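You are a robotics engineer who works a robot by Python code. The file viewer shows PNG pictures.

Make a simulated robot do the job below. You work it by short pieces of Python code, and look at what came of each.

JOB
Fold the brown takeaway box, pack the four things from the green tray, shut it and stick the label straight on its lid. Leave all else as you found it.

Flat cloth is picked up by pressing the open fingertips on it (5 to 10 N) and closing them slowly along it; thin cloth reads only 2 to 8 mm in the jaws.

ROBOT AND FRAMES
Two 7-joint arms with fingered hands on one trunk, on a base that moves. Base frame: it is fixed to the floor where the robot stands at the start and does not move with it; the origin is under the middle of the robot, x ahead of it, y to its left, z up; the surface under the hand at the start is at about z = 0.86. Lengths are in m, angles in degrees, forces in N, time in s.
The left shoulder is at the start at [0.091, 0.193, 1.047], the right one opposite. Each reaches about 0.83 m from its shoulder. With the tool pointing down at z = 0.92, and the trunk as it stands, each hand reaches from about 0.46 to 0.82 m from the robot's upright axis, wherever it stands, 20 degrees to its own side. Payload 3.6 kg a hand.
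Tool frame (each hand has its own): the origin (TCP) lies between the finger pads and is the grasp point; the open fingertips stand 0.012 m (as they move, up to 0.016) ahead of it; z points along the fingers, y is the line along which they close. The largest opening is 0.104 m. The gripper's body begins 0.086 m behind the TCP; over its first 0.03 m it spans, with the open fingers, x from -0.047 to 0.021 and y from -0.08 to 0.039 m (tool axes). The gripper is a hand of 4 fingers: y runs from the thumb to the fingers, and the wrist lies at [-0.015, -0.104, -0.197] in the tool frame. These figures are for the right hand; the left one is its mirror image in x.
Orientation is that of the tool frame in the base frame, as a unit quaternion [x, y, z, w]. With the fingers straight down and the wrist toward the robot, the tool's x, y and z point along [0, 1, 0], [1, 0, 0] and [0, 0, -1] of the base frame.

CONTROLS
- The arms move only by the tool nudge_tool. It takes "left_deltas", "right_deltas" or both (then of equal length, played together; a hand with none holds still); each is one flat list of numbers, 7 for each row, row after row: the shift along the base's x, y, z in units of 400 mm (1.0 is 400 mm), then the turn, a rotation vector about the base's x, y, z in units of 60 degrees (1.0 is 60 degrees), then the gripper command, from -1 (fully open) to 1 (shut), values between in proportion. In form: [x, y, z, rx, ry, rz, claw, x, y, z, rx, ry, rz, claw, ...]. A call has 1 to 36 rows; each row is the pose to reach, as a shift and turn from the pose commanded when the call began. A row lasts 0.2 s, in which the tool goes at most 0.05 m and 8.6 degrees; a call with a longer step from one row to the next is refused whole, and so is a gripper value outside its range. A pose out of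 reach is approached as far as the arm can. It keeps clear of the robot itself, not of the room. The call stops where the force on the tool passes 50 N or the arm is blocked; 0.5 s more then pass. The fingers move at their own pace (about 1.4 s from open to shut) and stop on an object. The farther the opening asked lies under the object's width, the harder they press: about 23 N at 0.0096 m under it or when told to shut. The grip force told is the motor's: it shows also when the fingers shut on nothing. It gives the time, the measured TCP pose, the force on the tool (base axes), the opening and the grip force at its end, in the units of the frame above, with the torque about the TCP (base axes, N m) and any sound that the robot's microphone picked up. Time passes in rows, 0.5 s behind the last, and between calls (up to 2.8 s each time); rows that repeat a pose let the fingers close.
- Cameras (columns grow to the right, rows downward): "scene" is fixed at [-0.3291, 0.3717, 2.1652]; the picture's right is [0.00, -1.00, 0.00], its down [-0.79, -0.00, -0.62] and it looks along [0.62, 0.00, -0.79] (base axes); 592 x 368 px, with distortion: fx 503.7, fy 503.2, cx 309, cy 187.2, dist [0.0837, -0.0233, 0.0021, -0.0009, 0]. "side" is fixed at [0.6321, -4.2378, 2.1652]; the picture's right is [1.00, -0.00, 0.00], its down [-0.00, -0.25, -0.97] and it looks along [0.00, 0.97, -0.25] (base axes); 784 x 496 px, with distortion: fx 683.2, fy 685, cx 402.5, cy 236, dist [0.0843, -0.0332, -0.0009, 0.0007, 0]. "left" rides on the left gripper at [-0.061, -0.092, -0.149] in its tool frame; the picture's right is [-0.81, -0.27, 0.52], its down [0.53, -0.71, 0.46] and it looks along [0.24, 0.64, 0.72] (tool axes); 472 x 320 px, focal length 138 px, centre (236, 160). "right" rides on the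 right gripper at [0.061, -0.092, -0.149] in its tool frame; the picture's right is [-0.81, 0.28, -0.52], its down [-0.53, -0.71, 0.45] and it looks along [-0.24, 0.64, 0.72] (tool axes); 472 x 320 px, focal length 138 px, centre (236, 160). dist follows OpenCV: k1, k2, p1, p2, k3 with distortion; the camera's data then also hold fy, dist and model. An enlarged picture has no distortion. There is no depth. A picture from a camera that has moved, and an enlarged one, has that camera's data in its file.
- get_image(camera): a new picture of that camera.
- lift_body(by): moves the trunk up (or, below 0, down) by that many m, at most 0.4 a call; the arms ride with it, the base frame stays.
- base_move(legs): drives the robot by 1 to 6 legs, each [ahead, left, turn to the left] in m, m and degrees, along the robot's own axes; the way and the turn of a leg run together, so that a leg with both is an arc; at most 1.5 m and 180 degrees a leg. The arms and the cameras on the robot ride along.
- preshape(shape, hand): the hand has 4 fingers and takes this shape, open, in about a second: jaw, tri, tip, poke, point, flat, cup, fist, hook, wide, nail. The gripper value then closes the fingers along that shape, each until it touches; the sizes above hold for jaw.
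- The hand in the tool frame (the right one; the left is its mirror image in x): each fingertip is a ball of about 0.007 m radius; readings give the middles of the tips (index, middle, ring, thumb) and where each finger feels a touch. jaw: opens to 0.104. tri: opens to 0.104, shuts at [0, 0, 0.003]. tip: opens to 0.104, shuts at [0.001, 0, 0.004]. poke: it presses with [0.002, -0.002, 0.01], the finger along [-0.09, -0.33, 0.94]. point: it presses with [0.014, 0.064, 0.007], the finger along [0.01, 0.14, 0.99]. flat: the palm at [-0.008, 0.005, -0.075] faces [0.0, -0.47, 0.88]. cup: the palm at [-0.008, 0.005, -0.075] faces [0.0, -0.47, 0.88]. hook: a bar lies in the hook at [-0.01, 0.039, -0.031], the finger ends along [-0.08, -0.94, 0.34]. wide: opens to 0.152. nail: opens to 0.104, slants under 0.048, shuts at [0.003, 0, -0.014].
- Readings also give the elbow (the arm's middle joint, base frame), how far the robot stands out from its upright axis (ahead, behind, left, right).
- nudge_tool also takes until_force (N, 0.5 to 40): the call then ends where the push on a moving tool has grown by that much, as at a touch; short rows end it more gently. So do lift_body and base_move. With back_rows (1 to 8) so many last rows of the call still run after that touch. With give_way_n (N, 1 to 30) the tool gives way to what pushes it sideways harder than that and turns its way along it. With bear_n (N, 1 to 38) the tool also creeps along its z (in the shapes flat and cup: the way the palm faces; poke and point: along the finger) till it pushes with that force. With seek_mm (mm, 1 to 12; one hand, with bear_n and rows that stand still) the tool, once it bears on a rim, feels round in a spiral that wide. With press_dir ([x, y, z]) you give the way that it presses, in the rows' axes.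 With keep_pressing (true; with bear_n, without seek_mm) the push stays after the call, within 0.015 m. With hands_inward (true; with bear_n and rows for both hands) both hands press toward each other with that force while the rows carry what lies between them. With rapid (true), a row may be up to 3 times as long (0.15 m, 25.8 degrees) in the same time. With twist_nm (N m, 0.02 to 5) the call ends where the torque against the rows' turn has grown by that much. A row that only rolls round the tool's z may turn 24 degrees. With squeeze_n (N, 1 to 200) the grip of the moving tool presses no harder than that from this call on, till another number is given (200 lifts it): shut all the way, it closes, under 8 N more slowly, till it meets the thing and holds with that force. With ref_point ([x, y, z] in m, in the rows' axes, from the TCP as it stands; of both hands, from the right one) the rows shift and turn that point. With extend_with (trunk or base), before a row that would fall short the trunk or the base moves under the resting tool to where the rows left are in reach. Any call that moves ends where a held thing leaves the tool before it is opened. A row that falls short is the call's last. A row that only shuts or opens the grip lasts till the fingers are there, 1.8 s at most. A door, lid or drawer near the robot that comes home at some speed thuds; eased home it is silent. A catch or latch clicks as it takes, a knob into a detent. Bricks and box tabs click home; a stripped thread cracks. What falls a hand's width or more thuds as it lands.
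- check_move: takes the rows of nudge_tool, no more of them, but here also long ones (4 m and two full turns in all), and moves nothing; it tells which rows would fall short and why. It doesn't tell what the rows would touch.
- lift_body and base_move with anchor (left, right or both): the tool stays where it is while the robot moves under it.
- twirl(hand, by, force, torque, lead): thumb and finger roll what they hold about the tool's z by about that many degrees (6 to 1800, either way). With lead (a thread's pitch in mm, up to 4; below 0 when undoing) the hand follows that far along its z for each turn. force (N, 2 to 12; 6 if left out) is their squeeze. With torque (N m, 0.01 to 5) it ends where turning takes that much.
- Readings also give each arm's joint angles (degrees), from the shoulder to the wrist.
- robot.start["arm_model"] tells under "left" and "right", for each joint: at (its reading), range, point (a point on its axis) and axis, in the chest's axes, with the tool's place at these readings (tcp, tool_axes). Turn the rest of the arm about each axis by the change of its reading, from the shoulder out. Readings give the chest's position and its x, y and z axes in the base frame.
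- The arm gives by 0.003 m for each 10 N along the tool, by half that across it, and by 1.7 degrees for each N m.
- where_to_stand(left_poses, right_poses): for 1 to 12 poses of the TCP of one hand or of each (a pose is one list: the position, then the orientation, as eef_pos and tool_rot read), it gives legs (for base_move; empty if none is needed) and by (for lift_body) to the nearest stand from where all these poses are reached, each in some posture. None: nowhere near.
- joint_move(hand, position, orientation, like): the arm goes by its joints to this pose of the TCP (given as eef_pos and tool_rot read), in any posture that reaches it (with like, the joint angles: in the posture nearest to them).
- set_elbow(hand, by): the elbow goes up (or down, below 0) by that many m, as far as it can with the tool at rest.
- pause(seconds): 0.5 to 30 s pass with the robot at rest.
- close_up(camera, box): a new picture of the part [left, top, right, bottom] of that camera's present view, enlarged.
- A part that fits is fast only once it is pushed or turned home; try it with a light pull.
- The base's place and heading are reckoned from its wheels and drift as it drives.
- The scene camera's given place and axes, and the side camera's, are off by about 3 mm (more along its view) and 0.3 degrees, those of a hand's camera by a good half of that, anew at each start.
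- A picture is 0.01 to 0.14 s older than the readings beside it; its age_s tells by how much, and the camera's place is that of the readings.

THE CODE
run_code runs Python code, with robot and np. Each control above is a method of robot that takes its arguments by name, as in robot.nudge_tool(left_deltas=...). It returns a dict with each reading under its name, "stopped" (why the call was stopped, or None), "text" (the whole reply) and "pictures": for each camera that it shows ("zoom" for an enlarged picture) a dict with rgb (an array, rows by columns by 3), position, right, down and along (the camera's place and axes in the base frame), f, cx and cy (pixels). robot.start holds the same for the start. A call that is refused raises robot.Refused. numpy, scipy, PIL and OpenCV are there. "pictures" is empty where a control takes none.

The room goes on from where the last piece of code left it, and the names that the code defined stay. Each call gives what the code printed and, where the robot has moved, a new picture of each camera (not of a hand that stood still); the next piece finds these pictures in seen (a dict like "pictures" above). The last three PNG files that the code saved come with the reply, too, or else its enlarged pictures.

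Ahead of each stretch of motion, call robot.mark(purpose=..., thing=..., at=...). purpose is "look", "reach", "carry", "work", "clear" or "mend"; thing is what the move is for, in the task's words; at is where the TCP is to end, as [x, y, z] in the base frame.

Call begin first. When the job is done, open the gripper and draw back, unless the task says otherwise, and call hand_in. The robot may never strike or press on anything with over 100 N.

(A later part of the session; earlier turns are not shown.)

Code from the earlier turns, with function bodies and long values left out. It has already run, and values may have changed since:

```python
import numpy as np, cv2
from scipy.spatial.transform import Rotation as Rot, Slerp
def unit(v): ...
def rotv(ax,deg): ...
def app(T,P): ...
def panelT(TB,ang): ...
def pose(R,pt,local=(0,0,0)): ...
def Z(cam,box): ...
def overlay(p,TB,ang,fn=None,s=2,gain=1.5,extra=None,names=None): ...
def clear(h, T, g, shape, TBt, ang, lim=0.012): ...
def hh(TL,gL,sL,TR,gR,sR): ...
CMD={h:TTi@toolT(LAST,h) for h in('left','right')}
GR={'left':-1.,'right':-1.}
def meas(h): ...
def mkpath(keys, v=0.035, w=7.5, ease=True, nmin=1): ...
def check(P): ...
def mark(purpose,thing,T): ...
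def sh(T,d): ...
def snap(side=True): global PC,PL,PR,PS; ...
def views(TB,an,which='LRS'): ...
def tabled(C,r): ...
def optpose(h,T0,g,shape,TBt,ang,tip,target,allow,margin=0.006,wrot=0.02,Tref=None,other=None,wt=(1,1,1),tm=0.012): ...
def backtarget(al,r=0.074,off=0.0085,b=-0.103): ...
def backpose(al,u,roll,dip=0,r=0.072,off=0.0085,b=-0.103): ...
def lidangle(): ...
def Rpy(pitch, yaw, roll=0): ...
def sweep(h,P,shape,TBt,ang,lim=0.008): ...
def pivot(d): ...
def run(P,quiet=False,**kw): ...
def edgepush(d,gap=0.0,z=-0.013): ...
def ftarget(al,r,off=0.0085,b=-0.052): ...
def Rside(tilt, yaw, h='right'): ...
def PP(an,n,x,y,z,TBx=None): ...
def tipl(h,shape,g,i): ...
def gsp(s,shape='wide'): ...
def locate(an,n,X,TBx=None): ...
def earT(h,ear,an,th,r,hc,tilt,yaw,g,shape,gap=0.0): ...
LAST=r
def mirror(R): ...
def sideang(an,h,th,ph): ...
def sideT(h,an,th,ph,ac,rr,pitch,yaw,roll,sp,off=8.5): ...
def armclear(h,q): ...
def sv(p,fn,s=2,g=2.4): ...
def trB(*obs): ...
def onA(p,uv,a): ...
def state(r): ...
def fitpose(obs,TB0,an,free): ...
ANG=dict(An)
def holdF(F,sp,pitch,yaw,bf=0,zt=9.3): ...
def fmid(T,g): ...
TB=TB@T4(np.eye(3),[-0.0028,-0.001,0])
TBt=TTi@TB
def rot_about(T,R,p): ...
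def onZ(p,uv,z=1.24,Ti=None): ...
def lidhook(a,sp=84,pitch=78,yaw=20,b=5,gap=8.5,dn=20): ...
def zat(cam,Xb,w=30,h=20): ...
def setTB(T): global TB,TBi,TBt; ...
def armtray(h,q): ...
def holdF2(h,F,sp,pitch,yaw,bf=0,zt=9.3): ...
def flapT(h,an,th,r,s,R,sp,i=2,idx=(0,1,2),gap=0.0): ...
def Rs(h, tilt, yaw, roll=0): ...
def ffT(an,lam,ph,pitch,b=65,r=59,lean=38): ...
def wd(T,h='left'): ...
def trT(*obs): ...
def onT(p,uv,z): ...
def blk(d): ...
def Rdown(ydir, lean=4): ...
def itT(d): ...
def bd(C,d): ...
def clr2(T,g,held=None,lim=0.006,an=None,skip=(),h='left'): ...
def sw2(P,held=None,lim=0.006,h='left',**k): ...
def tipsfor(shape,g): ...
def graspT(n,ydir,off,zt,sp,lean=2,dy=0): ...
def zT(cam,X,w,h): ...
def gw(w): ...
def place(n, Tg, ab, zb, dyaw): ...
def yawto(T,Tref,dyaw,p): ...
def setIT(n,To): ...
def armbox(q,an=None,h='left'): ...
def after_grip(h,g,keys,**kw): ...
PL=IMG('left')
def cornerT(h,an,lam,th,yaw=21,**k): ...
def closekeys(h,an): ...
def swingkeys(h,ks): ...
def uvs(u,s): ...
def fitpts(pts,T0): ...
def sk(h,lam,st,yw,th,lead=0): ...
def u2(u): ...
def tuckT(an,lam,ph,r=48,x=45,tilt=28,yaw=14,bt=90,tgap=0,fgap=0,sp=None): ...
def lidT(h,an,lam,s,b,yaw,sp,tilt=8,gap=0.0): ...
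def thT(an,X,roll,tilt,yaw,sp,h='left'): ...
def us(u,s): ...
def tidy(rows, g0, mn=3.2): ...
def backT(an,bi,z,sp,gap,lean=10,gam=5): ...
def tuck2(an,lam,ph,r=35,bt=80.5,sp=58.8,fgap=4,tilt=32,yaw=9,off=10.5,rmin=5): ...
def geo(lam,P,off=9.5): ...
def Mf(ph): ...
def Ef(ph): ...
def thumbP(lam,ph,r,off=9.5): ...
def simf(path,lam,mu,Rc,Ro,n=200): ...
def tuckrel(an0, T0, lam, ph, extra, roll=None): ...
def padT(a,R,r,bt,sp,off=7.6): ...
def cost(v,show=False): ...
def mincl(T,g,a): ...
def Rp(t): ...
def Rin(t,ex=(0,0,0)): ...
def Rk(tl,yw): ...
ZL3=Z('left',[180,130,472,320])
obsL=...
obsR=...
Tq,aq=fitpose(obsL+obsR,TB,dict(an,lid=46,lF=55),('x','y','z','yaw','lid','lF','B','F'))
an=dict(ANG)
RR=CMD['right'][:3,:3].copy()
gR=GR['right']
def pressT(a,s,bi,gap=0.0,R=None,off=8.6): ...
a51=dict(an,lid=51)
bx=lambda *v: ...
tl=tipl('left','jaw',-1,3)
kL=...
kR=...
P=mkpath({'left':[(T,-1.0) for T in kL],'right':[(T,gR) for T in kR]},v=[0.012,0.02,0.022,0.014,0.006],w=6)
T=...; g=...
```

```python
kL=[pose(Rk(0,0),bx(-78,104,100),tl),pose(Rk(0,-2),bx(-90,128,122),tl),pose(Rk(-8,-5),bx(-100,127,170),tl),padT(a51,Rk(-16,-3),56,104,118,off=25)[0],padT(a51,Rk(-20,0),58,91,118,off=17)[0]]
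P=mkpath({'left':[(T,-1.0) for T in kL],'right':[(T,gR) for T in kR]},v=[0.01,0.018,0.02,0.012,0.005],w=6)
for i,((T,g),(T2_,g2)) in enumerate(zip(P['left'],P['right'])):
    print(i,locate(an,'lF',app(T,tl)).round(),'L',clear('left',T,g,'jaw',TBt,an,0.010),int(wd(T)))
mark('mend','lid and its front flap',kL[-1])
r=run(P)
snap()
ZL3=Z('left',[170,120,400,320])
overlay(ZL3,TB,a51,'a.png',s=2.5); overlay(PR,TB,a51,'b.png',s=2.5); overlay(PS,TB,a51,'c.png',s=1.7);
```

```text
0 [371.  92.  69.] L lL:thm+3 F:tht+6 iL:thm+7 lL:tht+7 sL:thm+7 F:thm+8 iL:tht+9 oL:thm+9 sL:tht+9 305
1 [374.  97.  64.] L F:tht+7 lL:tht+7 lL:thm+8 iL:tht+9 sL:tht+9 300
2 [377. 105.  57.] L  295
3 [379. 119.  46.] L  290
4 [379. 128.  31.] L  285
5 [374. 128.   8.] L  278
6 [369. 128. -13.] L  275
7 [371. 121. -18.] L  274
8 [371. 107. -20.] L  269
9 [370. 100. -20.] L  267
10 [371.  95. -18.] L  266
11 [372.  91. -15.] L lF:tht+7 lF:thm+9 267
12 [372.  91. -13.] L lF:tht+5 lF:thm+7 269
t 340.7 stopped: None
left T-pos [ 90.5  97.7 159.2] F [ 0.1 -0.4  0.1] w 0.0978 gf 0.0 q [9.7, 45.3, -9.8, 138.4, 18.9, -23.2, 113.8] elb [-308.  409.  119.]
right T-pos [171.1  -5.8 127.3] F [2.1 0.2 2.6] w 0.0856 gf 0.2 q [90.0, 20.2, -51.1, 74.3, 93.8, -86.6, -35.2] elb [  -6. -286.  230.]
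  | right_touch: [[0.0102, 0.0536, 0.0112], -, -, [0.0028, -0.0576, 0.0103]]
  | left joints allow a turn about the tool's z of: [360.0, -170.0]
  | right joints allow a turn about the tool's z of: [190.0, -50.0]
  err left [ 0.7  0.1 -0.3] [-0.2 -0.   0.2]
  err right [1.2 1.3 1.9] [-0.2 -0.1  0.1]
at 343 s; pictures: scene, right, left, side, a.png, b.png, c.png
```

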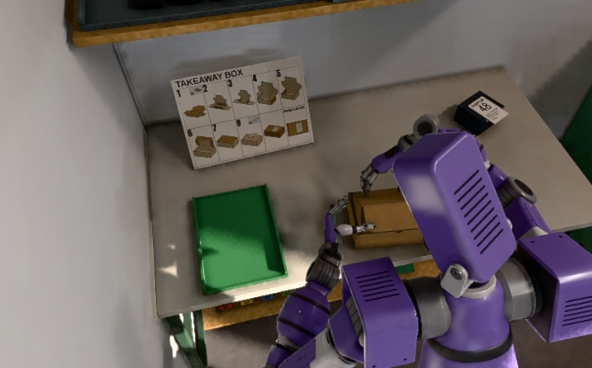

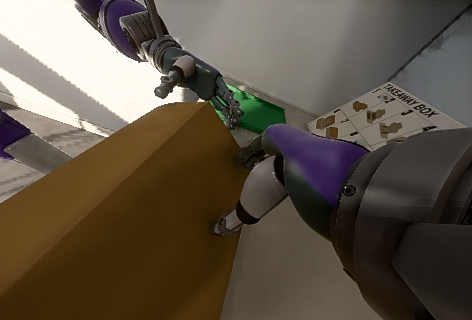

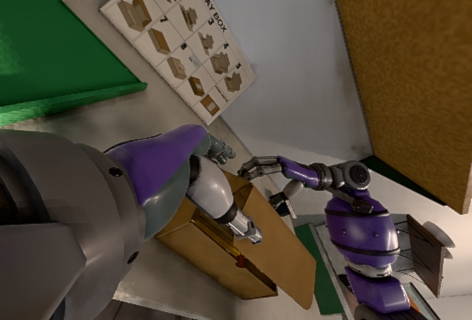

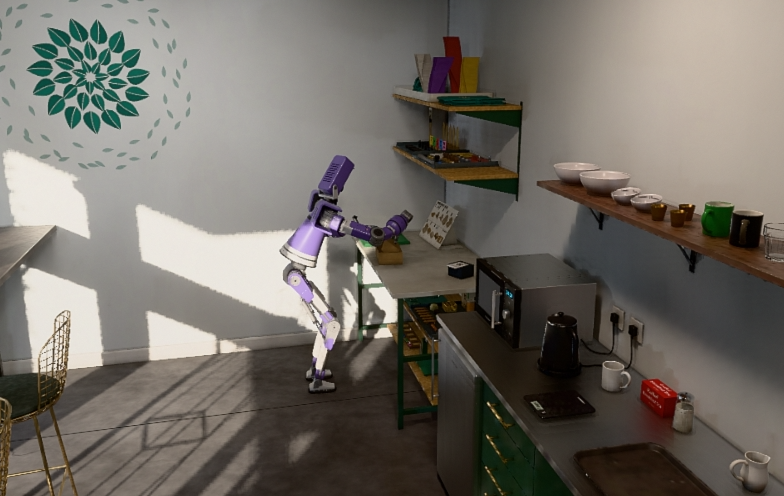

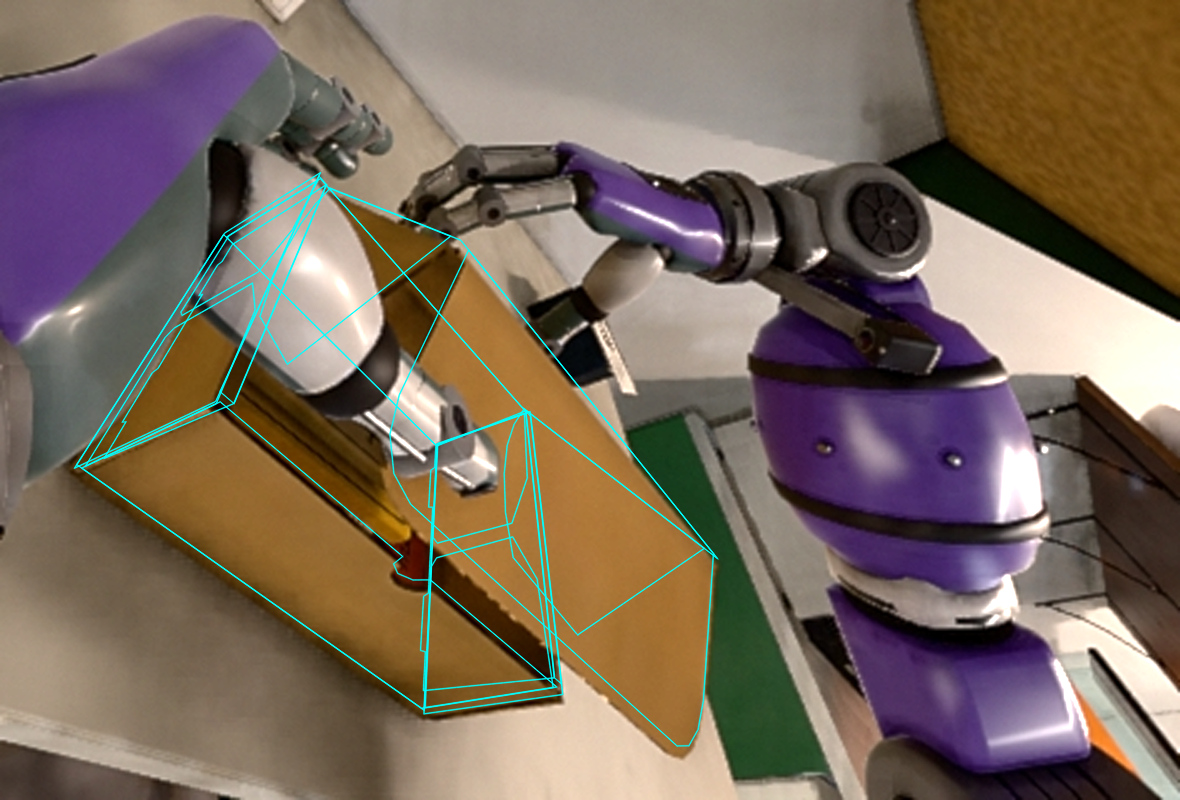

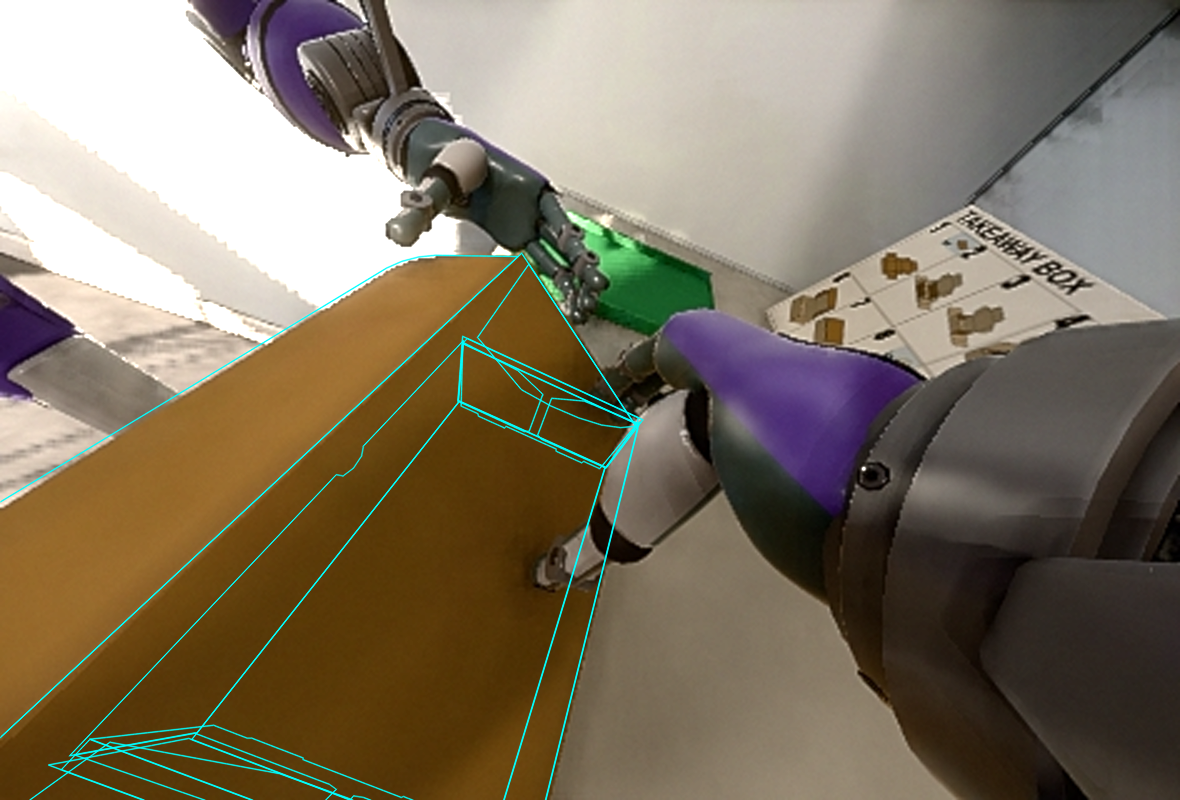

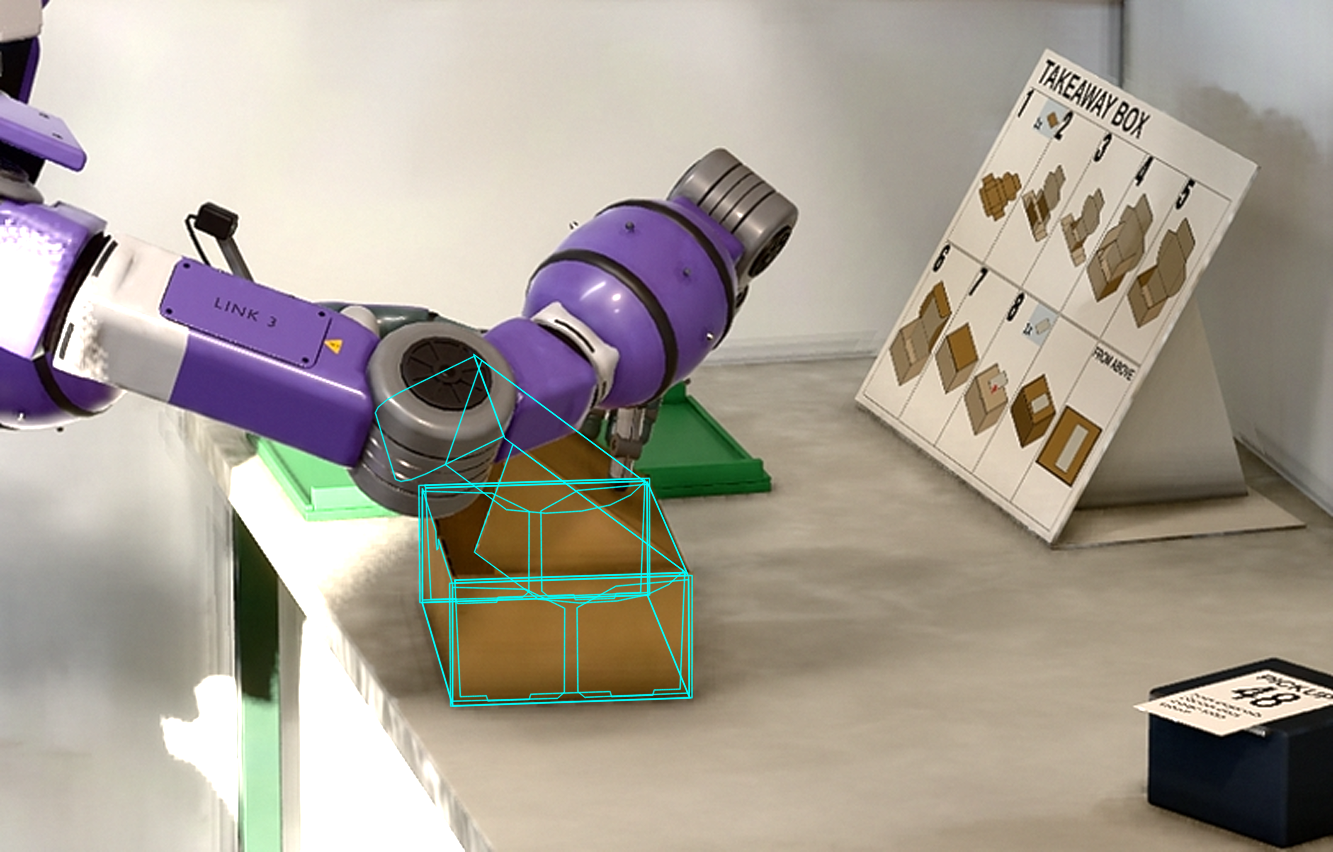

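```python
fold=[(51,66,57,-20),(51,78,55,-15),(51.5,90,53,-10),(52.3,101,51,-5),(53.5,111,49.5,0)]
kL=[(padT(dict(an,lid=l,lF=p),Rk(dr,0),r_,89,118,off=6.2)[0],-1.0) for l,p,r_,dr in fold]
kR=[(pressT(dict(an,lid=l),62,76)[0],gR) for l,p,r_,dr in fold]
for (T,g),(l,p,r_,dr) in zip(kL,fold): print(clear('left',T,g,'jaw',TBt,dict(an,lid=l,lF=p),0.009))
P=mkpath({'left':kL,'right':kR},v=0.006,w=3.5)
mark('work','front flap of the lid',kL[-1][0])
r=run(P)
snap(); a=dict(an,lid=53.5,lF=111)
ZL3=Z('left',[170,120,400,320])
overlay(ZL3,TB,a,'a.png',s=2.5); sv(ZL3,'b.png',2.5,1.6); overlay(PR,TB,a,'c.png',s=2.5);
```

```text
lF:tht-2 lF:thm+0
lF:tht-2 lF:thm+2
lF:tht-2 lF:thm+3
lF:tht-2 lF:thm+3
lF:tht-2 lF:thm+3 lL:thm+8
t 345.9 stopped: None
left T-pos [125.9  92.6 126.9] F [-2.9 -0.3 -0.2] w 0.095 gf 0.0 q [24.0, 48.2, -20.7, 134.3, 14.2, -35.2, 105.4] elb [-256.  416.  123.]
right T-pos [169.9  -6.9 124.5] F [ 2.4 -1.2  3. ] w 0.0854 gf 0.1 q [89.7, 20.3, -51.2, 74.9, 93.5, -86.4, -34.9] elb [  -8. -284.  228.]
  | left_touch: [-, -, -, [0.001, -0.0533, 0.0051]]
  | right_touch: [[0.0096, 0.0552, 0.0104], -, -, [0.0041, -0.057, 0.0096]]
  | left joints allow a turn about the tool's z of: [340.0, -110.0]
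  | right joints allow a turn about the tool's z of: [190.0, -50.0]
  err left [-0.3  0.9 -0.8] [-0.2  0.4 -0.2]
  err right [1.9 0.  0.8] [-0.1 -0.1 -0. ]
at 348 s; pictures: scene, left, side, a.png, b.png, c.png
```

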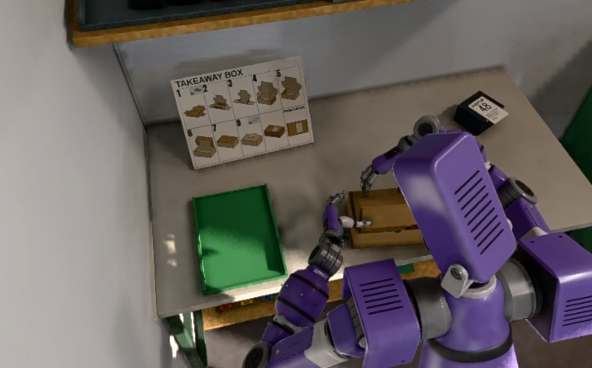

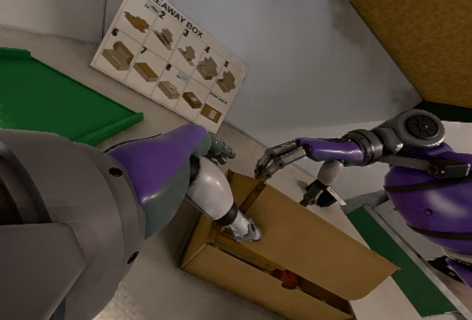

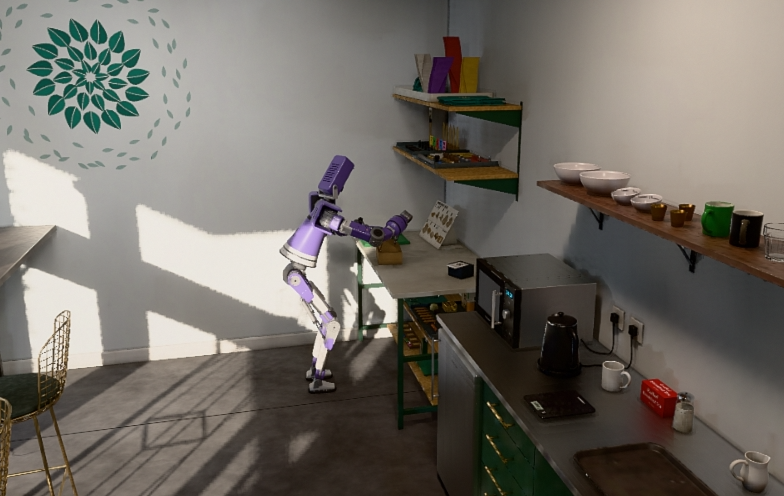

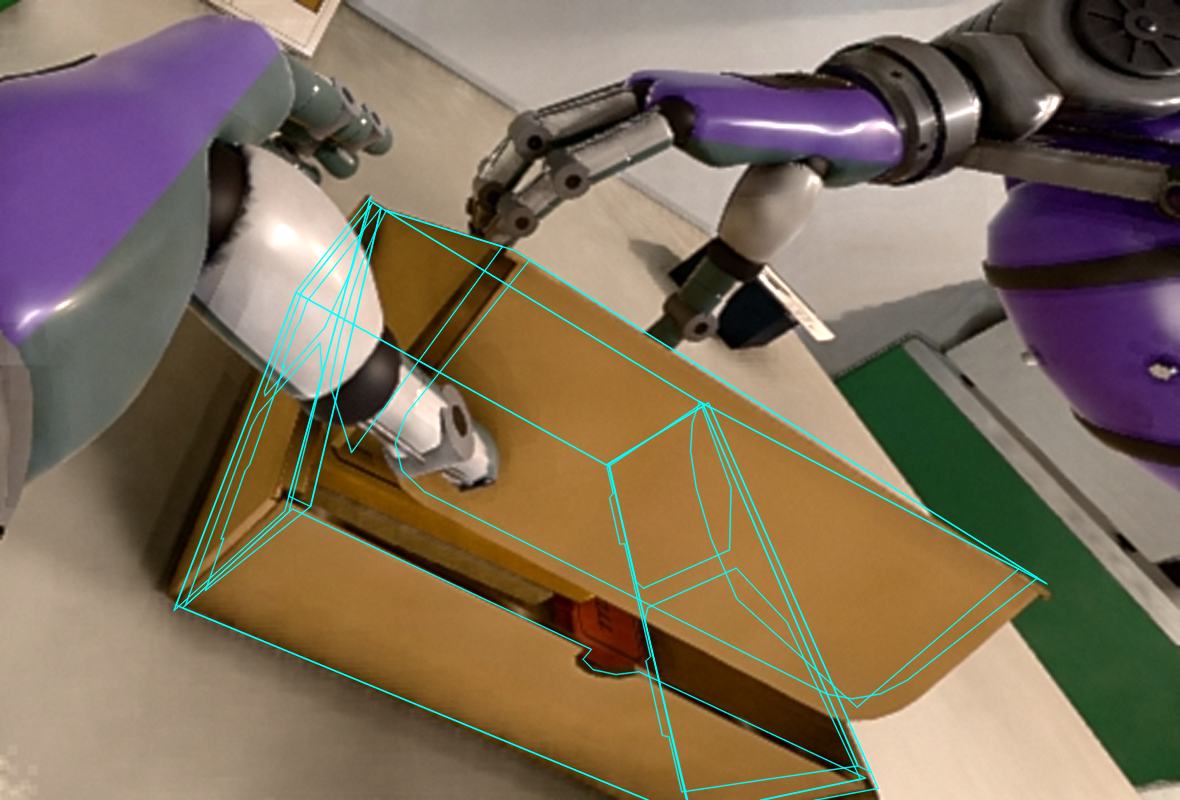

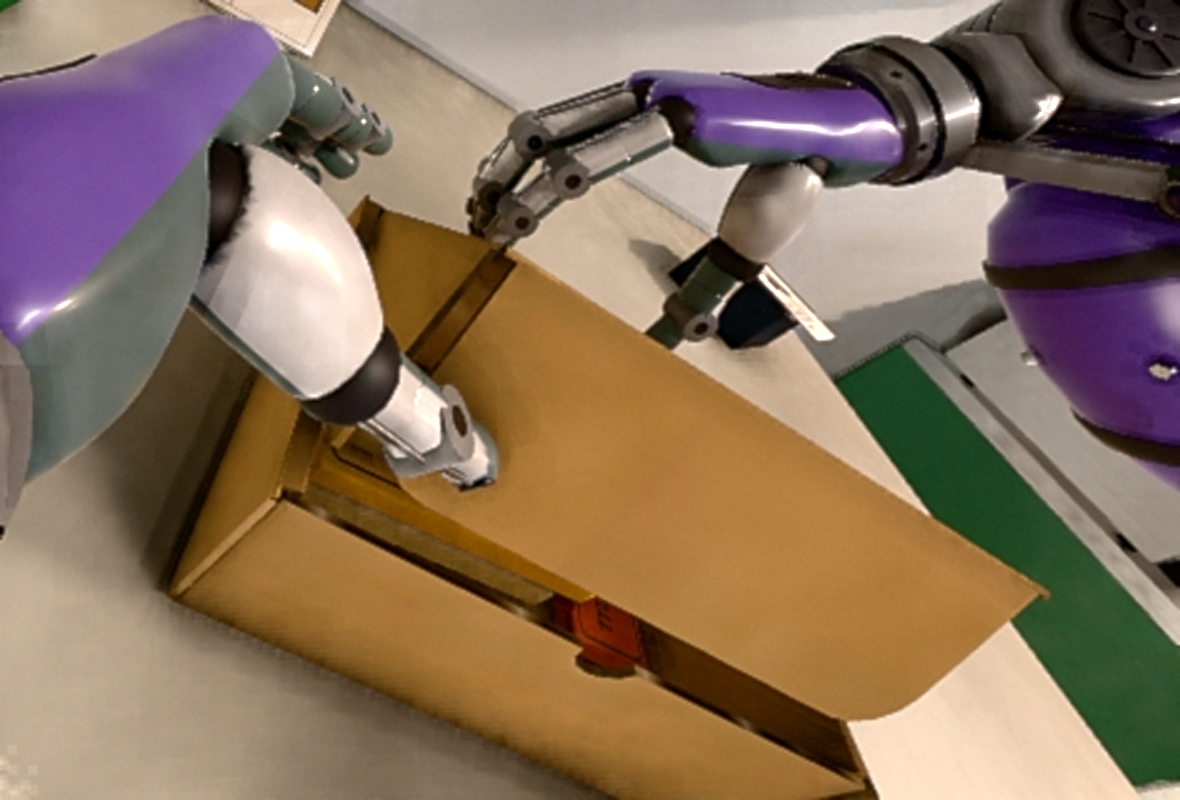

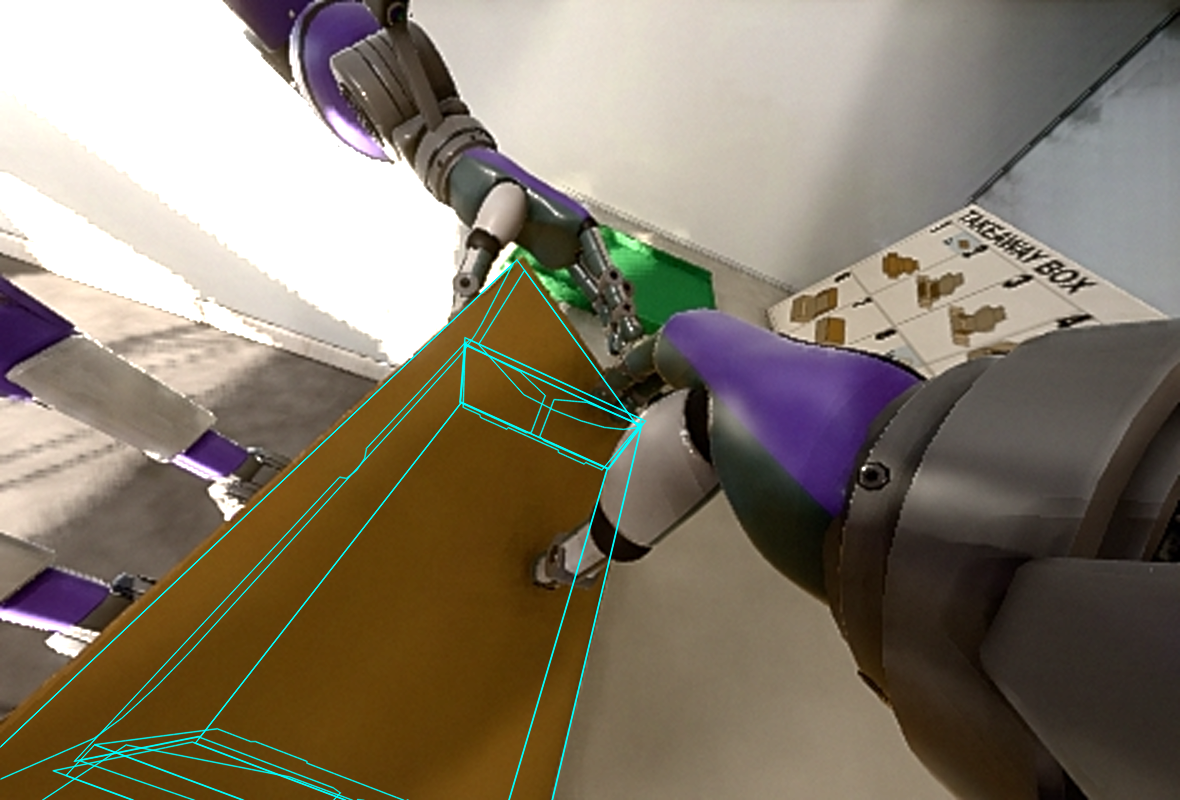

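```python
obsL=[(ZL3,'base',(-78.4,121.3,82.4),us((274,496),2.5)),(ZL3,'base',(-78.4,121.3,0),us((169,593),2.5)),(ZL3,'base',(78.4,121.3,82.4),us((367,196),2.5)),(ZL3,'lid',(308.8,-110.2,-1.2),us((1049,596),2.5)),(ZL3,'lid',(308.8,110.2,-1.2),us((506,249),2.5)),(ZL3,'lF',[(384.2,-80,-1.2),(384.2,80,-1.2)],us((780,690),2.5)),(ZL3,'lF',[(384.2,-80,-1.2),(384.2,80,-1.2)],us((480,536),2.5)),(ZL3,'lF',[(320,105.2,-1.2),(360,105.2,-1.2)],us((440,362),2.5)),(ZL3,'F',[(-157.8,100,-1.2),(-157.8,-100,-1.2)],us((820,772),2.5)),(ZL3,'F',[(-157.8,100,-1.2),(-157.8,-100,-1.2)],us((400,558),2.5)),(ZL3,'base',[(-77.5,100,-1),(-77.5,-100,-1)],us((600,788),2.5))]
obsR=[(PR,'lid',(308.8,110.2,-1.2),us((519,257),2.5)),(PR,'lid',[(308.8,110,-1.2),(308.8,-110,-1.2)],us((20,702),2.5)),(PR,'B',[(158.5,110,-1.2),(158.5,-110,-1.2)],us((557,760),2.5))]
Tq,aq=fitpose(obsL+obsR,TB,dict(an,lid=53,lF=108),('x','y','z','yaw','lid','lF','B'))
setTB(Tq); ANG.update(lid=aq['lid'],lF=aq['lF'],B=aq['B']); an=dict(ANG)
Lc=locate(an,'lF',app(CMD['left'],tl)); print(Lc.round(1))
LR=locate(an,'lid',app(CMD['right'],np.array([tipl('right','jaw',gR,j) for j in range(4)]))); print(LR.round(1))
for l in (54,58,61,64): print(l,(app(np.linalg.inv(TBt),PP(dict(an,lid=l),'lF',384.2,0,0))*1e3).round(1)[[0,2]])
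```

```text
{'lid': np.float64(51.7), 'lF': np.float64(109.9), 'B': np.float64(92.3)} pos [127.  -27.1  -1.6] rot [ 0.    0.   -7.83] res [-0.3 -0.1 -1.   1.2  0.9 -1.1  0.5 -0.2 -0.3 -0.7 -0.3  0.4 -0.2 -1.2  0.1 -0.1 -0.2  1.5 -0.3  0.9]
[356.6  86.4  -5.5]
[[220.2  75.5 -10.3]
 [204.3  76.3 -16.3]
 [190.1  77.  -26.4]
 [208.8 -24.1 -11.4]]
54 [-69.9  91.3]
58 [-70.3  81.3]
61 [-70.1  73.8]
64 [-69.5  66.2]
at 348 s; pictures: none, as the robot has not moved
```

```python
Rn=CMD['left'][:3,:3].copy()
seqc=[(53.5,112,47,10.3),(57,112.5,45,9.6),(61,112,42,9.2),(65,110,38,9.0),(68,108,34,9.0)]
kL=[(padT(dict(an,lid=l,lF=p),Rk((l-52)*0.3,0),r_,Lc[1],118,off=-Lc[2])[0],-1.0) for l,p,r_,o in seqc]
kR=[(pressT(dict(an,lid=l),62,75.5,off=o)[0],gR) for l,p,r_,o in seqc]
for (T,g),(T2_,g2),(l,p,r_,o) in zip(kL,kR,seqc):
    a=dict(an,lid=l,lF=p); print(clear('left',T,g,'jaw',TBt,a,0.009),'|',clear('right',T2_,g2,'jaw',TBt,a,0.009),hh(T,g,'jaw',T2_,g2,'jaw'),(app(np.linalg.inv(TBt),PP(a,'lF',384.2,0,0))*1e3).round(1)[[0,2]])
P=mkpath({'left':kL,'right':kR},v=0.0035,w=2)
mark('work','box lid',kR[-1][0])
r=run(P)
snap()
ZL3=Z('left',[170,120,400,320])
overlay(ZL3,TB,a,'a.png',s=2.5); sv(ZL3,'b.png',2.5,1.6); ZS=Z('side',[365,235,415,270]); sv(ZS,'c.png',1.6,1.4)
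```

```text
lF:tht-2 lF:thm+2 lL:thm+7 | lid:tht+2 lid:tip0+2 lid:tip1+8 45(tip0,mid) [-67.1  91.9]
lF:tht-2 lF:thm+1 lL:thm+7 | lid:tht+2 lid:tip0+2 lid:tip1+6 44(tip0,mid) [-66.8  83.2]
lF:tht-2 lF:thm+1 lL:thm+7 | lid:tht+1 lid:tip0+1 lid:tip1+5 44(tip0,mid) [-67.3  73.5]
lF:tht-2 lF:thm+1 lL:thm+8 | lid:tht+1 lid:tip0+1 lid:tip1+3 44(tip0,mid) [-69.1  63.7]
lF:tht-2 lF:thm+1 F:tht+9 lL:thm+9 | lid:tht+1 lid:tip0+1 lid:tip1+2 lid:tip2+8 44(tip0,mid) [-70.6  56.3]
t 350.9 stopped: None
left T-pos [117.8  93.6 100.6] F [-2.2  1.1 -0.8] w 0.0952 gf 0.0 q [21.4, 47.5, -21.8, 133.5, 9.9, -34.8, 102.4] elb [-266.  414.  121.]
right T-pos [160.   -5.4 113. ] F [ 5.9 -0.7  7. ] w 0.0842 gf 0.1 q [88.2, 21.1, -52.0, 77.7, 92.2, -85.7, -33.5] elb [ -12. -284.  220.]
  | left_touch: [-, -, -, [0.0, -0.0533, 0.0043]]
  | right_touch: [[0.0103, 0.0553, 0.0098], -, -, [0.0025, -0.0561, 0.0104]]
  | left joints allow a turn about the tool's z of: [330.0, -110.0]
  | right joints allow a turn about the tool's z of: [200.0, -60.0]
  err left [-0.3  1.3 -2.5] [-0.1  0.3 -0.2]
  err right [ 3.  -0.   3.7] [ 0.1 -0.3  0.2]
at 354 s; pictures: scene, right, left, side, a.png, b.png, c.png
```

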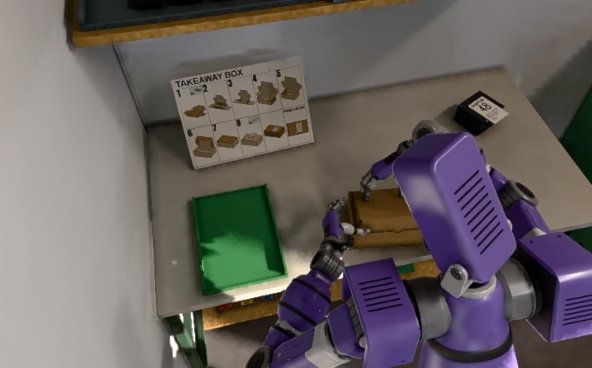

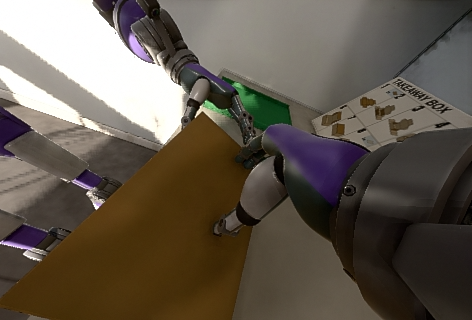

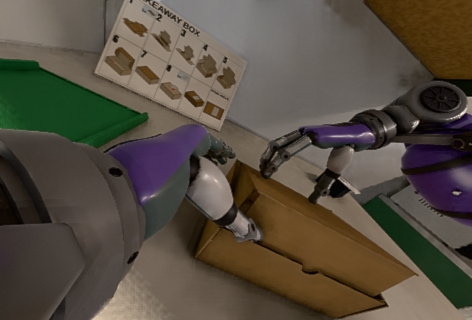

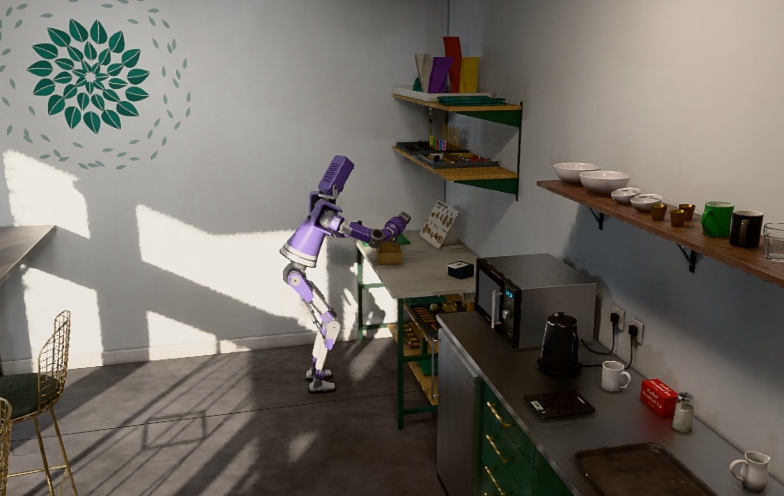

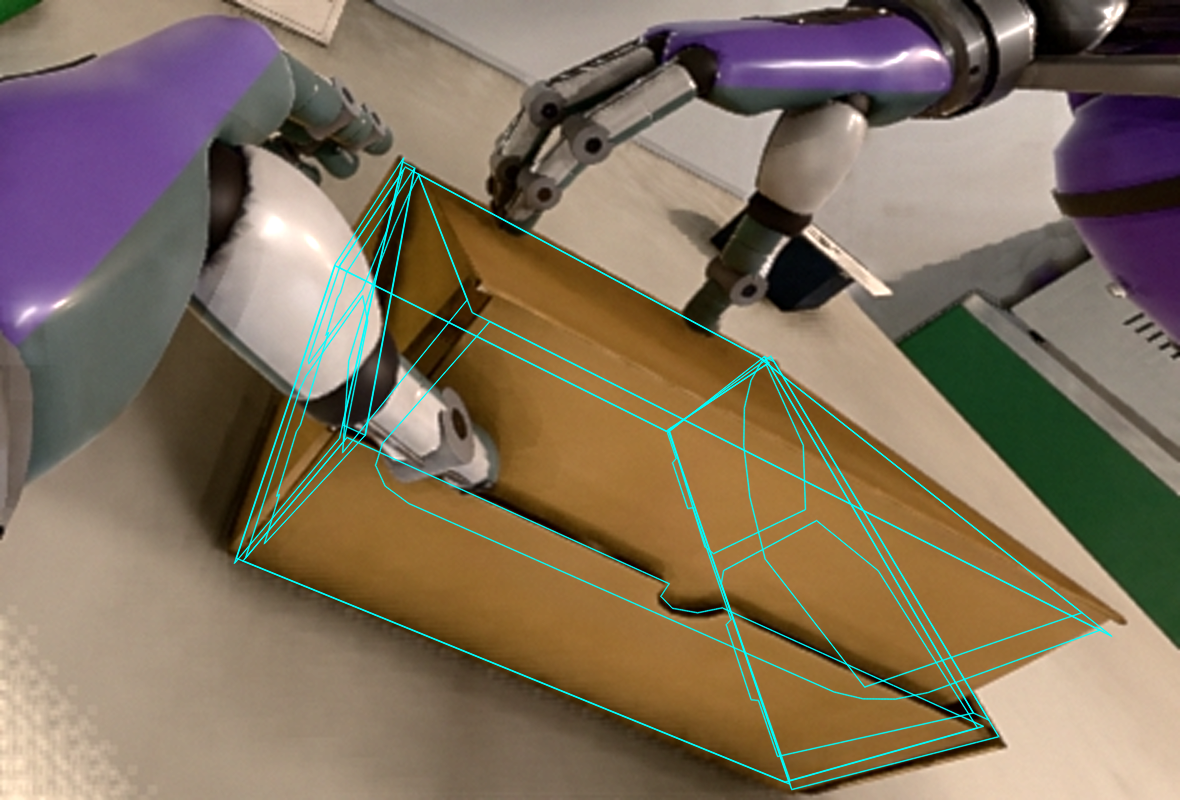

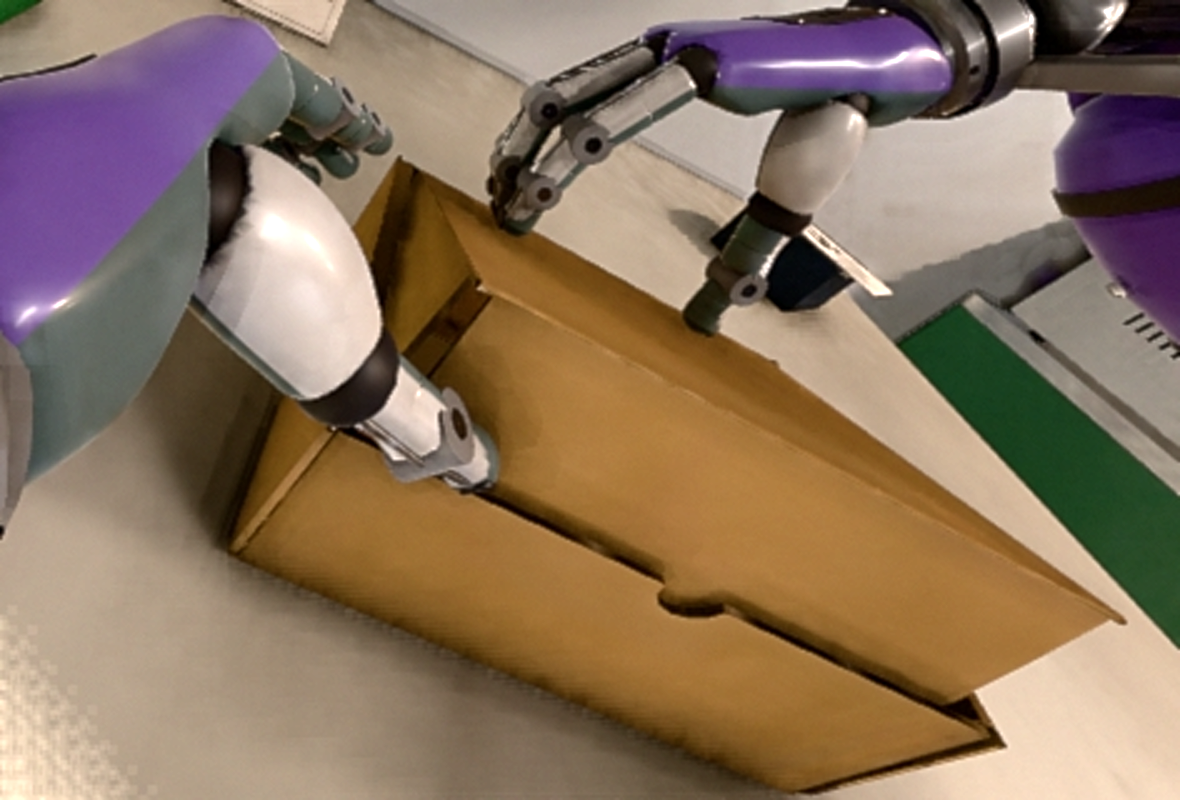

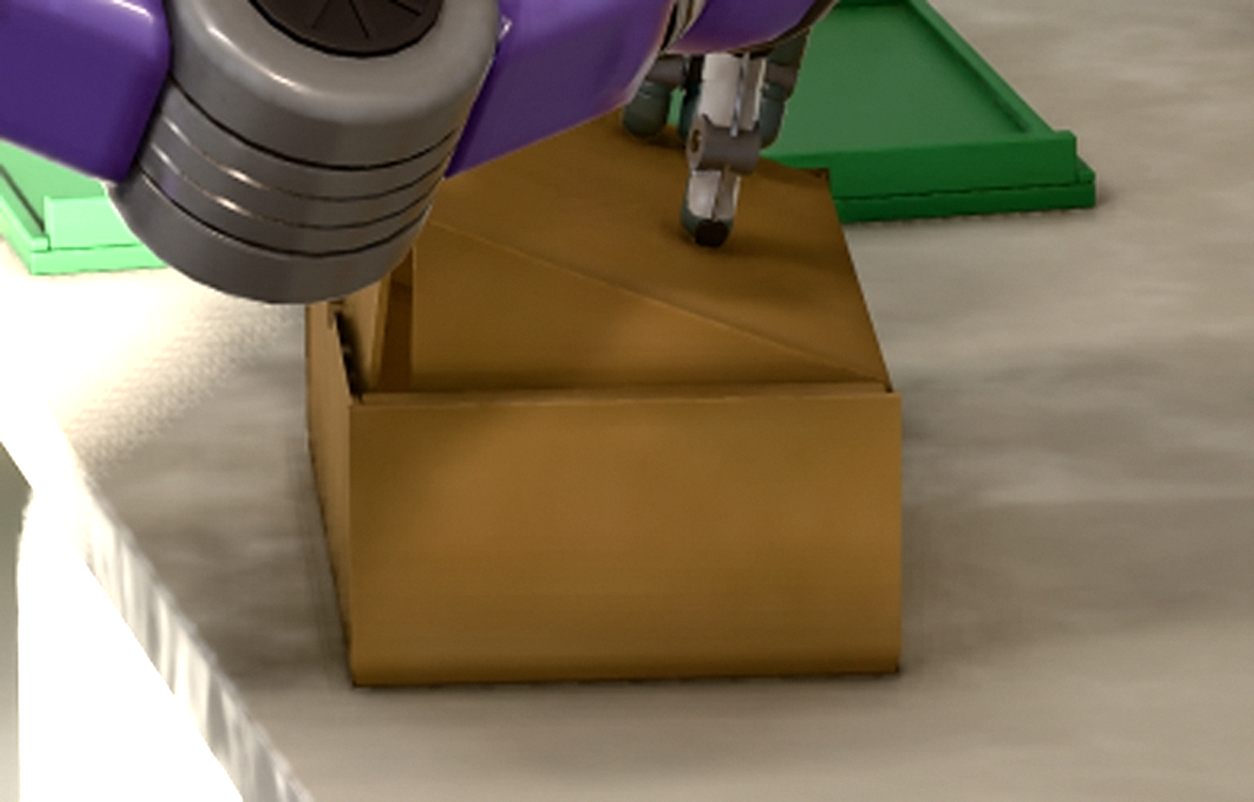

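```python
obsL=[(ZL3,'base',(-78.4,121.3,0),us((229,548),2.5)),(ZL3,'base',(78.4,121.3,82.4),us((400,156),2.5)),(ZL3,'base',(78.4,-121.3,82.4),us((777,361),2.5)),(ZL3,'base',(-78.4,-121.3,82.4),us((1006,745),2.5)),(ZL3,'lid',(308.8,-110.2,-1.2),us((1126,622),2.5)),(ZL3,'lid',(308.8,110.2,-1.2),us((477,281),2.5)),(ZL3,'lF',[(320,-105.2,-1.2),(360,-105.2,-1.2)],us((960,698),2.5)),(ZL3,'F',[(-157.8,100,-1.2),(-157.8,-100,-1.2)],us((900,696),2.5)),(ZL3,'F',[(-157.8,100,-1.2),(-157.8,-100,-1.2)],us((560,534),2.5)),(ZL3,'base',[(-77.5,100,-1),(-77.5,-100,-1)],us((600,712),2.5))]
obsR=[(PR,'lid',(308.8,110.2,-1.2),us((510,277),2.5)),(PR,'lid',(308.8,-110.2,-1.2),us((1,755),2.5))][:1]
Tq,aq=fitpose(obsL+obsR,TB,dict(an,lid=65,lF=106),('x','y','z','yaw','lid','lF','B'))
setTB(Tq); ANG.update(lid=aq['lid'],lF=aq['lF'],B=aq['B']); an=dict(ANG)
print(locate(an,'lid',app(meas('right'),np.array(LAST['right_fingertips']))).round(1),locate(an,'lid',app(CMD['right'],np.array([tipl('right','jaw',gR,j) for j in range(4)]))).round(1))
print((app(np.linalg.inv(TBt),app(meas('left'),np.array(LAST['left_fingertips'])))*1e3).round(1))
print(CMD['left'][:3,:3].round(2))
```

```text
{'lid': np.float64(66.9), 'lF': np.float64(105.8), 'B': np.float64(91.5)} pos [126.7 -25.5  -0.7] rot [ 0.    0.   -9.07] res [-1.1  0.5  1.4 -1.3 -0.6 -0.5 -0.6  0.5  0.6 -0.2  0.  -1.9 -0.   0.3  0.   0.  -2.   1.9]
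[[220.7  74.5  -9. ]
 [204.5  74.5 -11.5]
 [187.8  77.  -16.6]
 [207.4 -24.7 -10.8]] [[222.   74.3  -5.1]
 [205.1  75.4  -6.9]
 [188.8  76.4 -13.2]
 [209.8 -25.1  -6.2]]
[[ 25.3 140.8 111.2]
 [ 23.3 147.4  96.2]
 [ 19.2 158.6  82.2]
 [-78.1  84.6  94.8]]
[[-0.08  0.92  0.38]
 [ 0.44  0.37 -0.82]
 [-0.9   0.1  -0.43]]
at 354 s; pictures: none, as the robot has not moved
```

```python
Rn=CMD['left'][:3,:3].copy()
kL=[pose(Rn,bx(-86,88,101),tl),pose(Rn,bx(-95,105,118),tl),pose(Rn,bx(-90,128,145),tl),pose(Rn,bx(-75,140,170),tl),pose(Rn,bx(-66,143,180),tl)]
seqr=[(68.8,64,6.0),(73,72,7.0),(80,88,7.2),(86,103,7.2),(90.3,110,6.8)]
AR=[dict(an,lid=l-(1.5-1.3*i/4),B=91.5-1.3*i/4,lF=max(90,171-l+(l-68)*0.4)) for i,(l,s_,o) in enumerate(seqr)]
kR=[(pressT(a,s_,74,off=o,R=TBt[:3,:3]@rotv((0,1,0),-1.5*i)@TBt[:3,:3].T@RR)[0],gR) for i,(a,(l,s_,o)) in enumerate(zip(AR,seqr))]
for T,(T2_,g2),a in zip(kL,kR,AR): print(clear('left',T,-1,'jaw',TBt,a,0.009),int(wd(T)),'|',clear('right',T2_,g2,'jaw',TBt,a,0.009),hh(T,-1,'jaw',T2_,g2,'jaw'))
P=mkpath({'left':[(T,-1.0) for T in kL],'right':kR},v=[0.005,0.01,0.012,0.01,0.005],w=3); check(P)
mark('work','box lid',kR[-1][0])
r=run(P)
snap(); a=AR[-1]
overlay(PL,TB,a,'a.png',s=2.5); overlay(PR,TB,a,'b.png',s=2.5); ZS=Z('side',[365,235,415,270]); sv(ZS,'c.png',1.6,1.4)
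```

```text
lF:tht+7 281 | lid:tht-2 lid:tip0-2 lid:tip1+0 lid:tip2+6 51(tip0,mid)
 269 | lid:tht-1 lid:tip0-1 lid:tip1+0 lid:tip2+5 66(tip0,mid)
 267 | lid:tip1-2 lid:tht-1 lid:tip0-1 lid:tip2+2 82(tht,mid)
 273 | lid:tip1-3 lid:tht-1 lid:tip0-1 lid:tip2-1 72(tht,prox)
 279 | lid:tip1-4 lid:tip2-3 lid:tht-1 lid:tip0-1 73(tht,prox)
15 rows: ['every row is in reach']
t 360.0 stopped: None
left T-pos [138.  149.4 185.9] F [-0.2  0.1  0.8] w 0.1032 gf 0.0 q [27.0, 65.9, -12.6, 136.0, 28.1, -33.7, 108.2] elb [-247.  473.  209.]
right T-pos [108.1   3.7  93.5] F [ 2.5 -0.3  9.1] w 0.0862 gf 0.1 q [82.5, 27.7, -55.1, 98.2, 85.5, -78.5, -23.2] elb [ -35. -323.  199.]
  | right_touch: [-, [-0.0163, 0.0504, 0.0121], -, -]
  | left joints allow a turn about the tool's z of: [360.0, -110.0]
  | right joints allow a turn about the tool's z of: [190.0, -140.0]
  err left [ 0.2 -0.2 -0.3] [-0.3  0.2 -0. ]
  err right [2.  1.3 4.3] [ 1.  -0.4 -0. ]
at 360 s; pictures: scene, right, left, side, a.png, b.png, c.png
```

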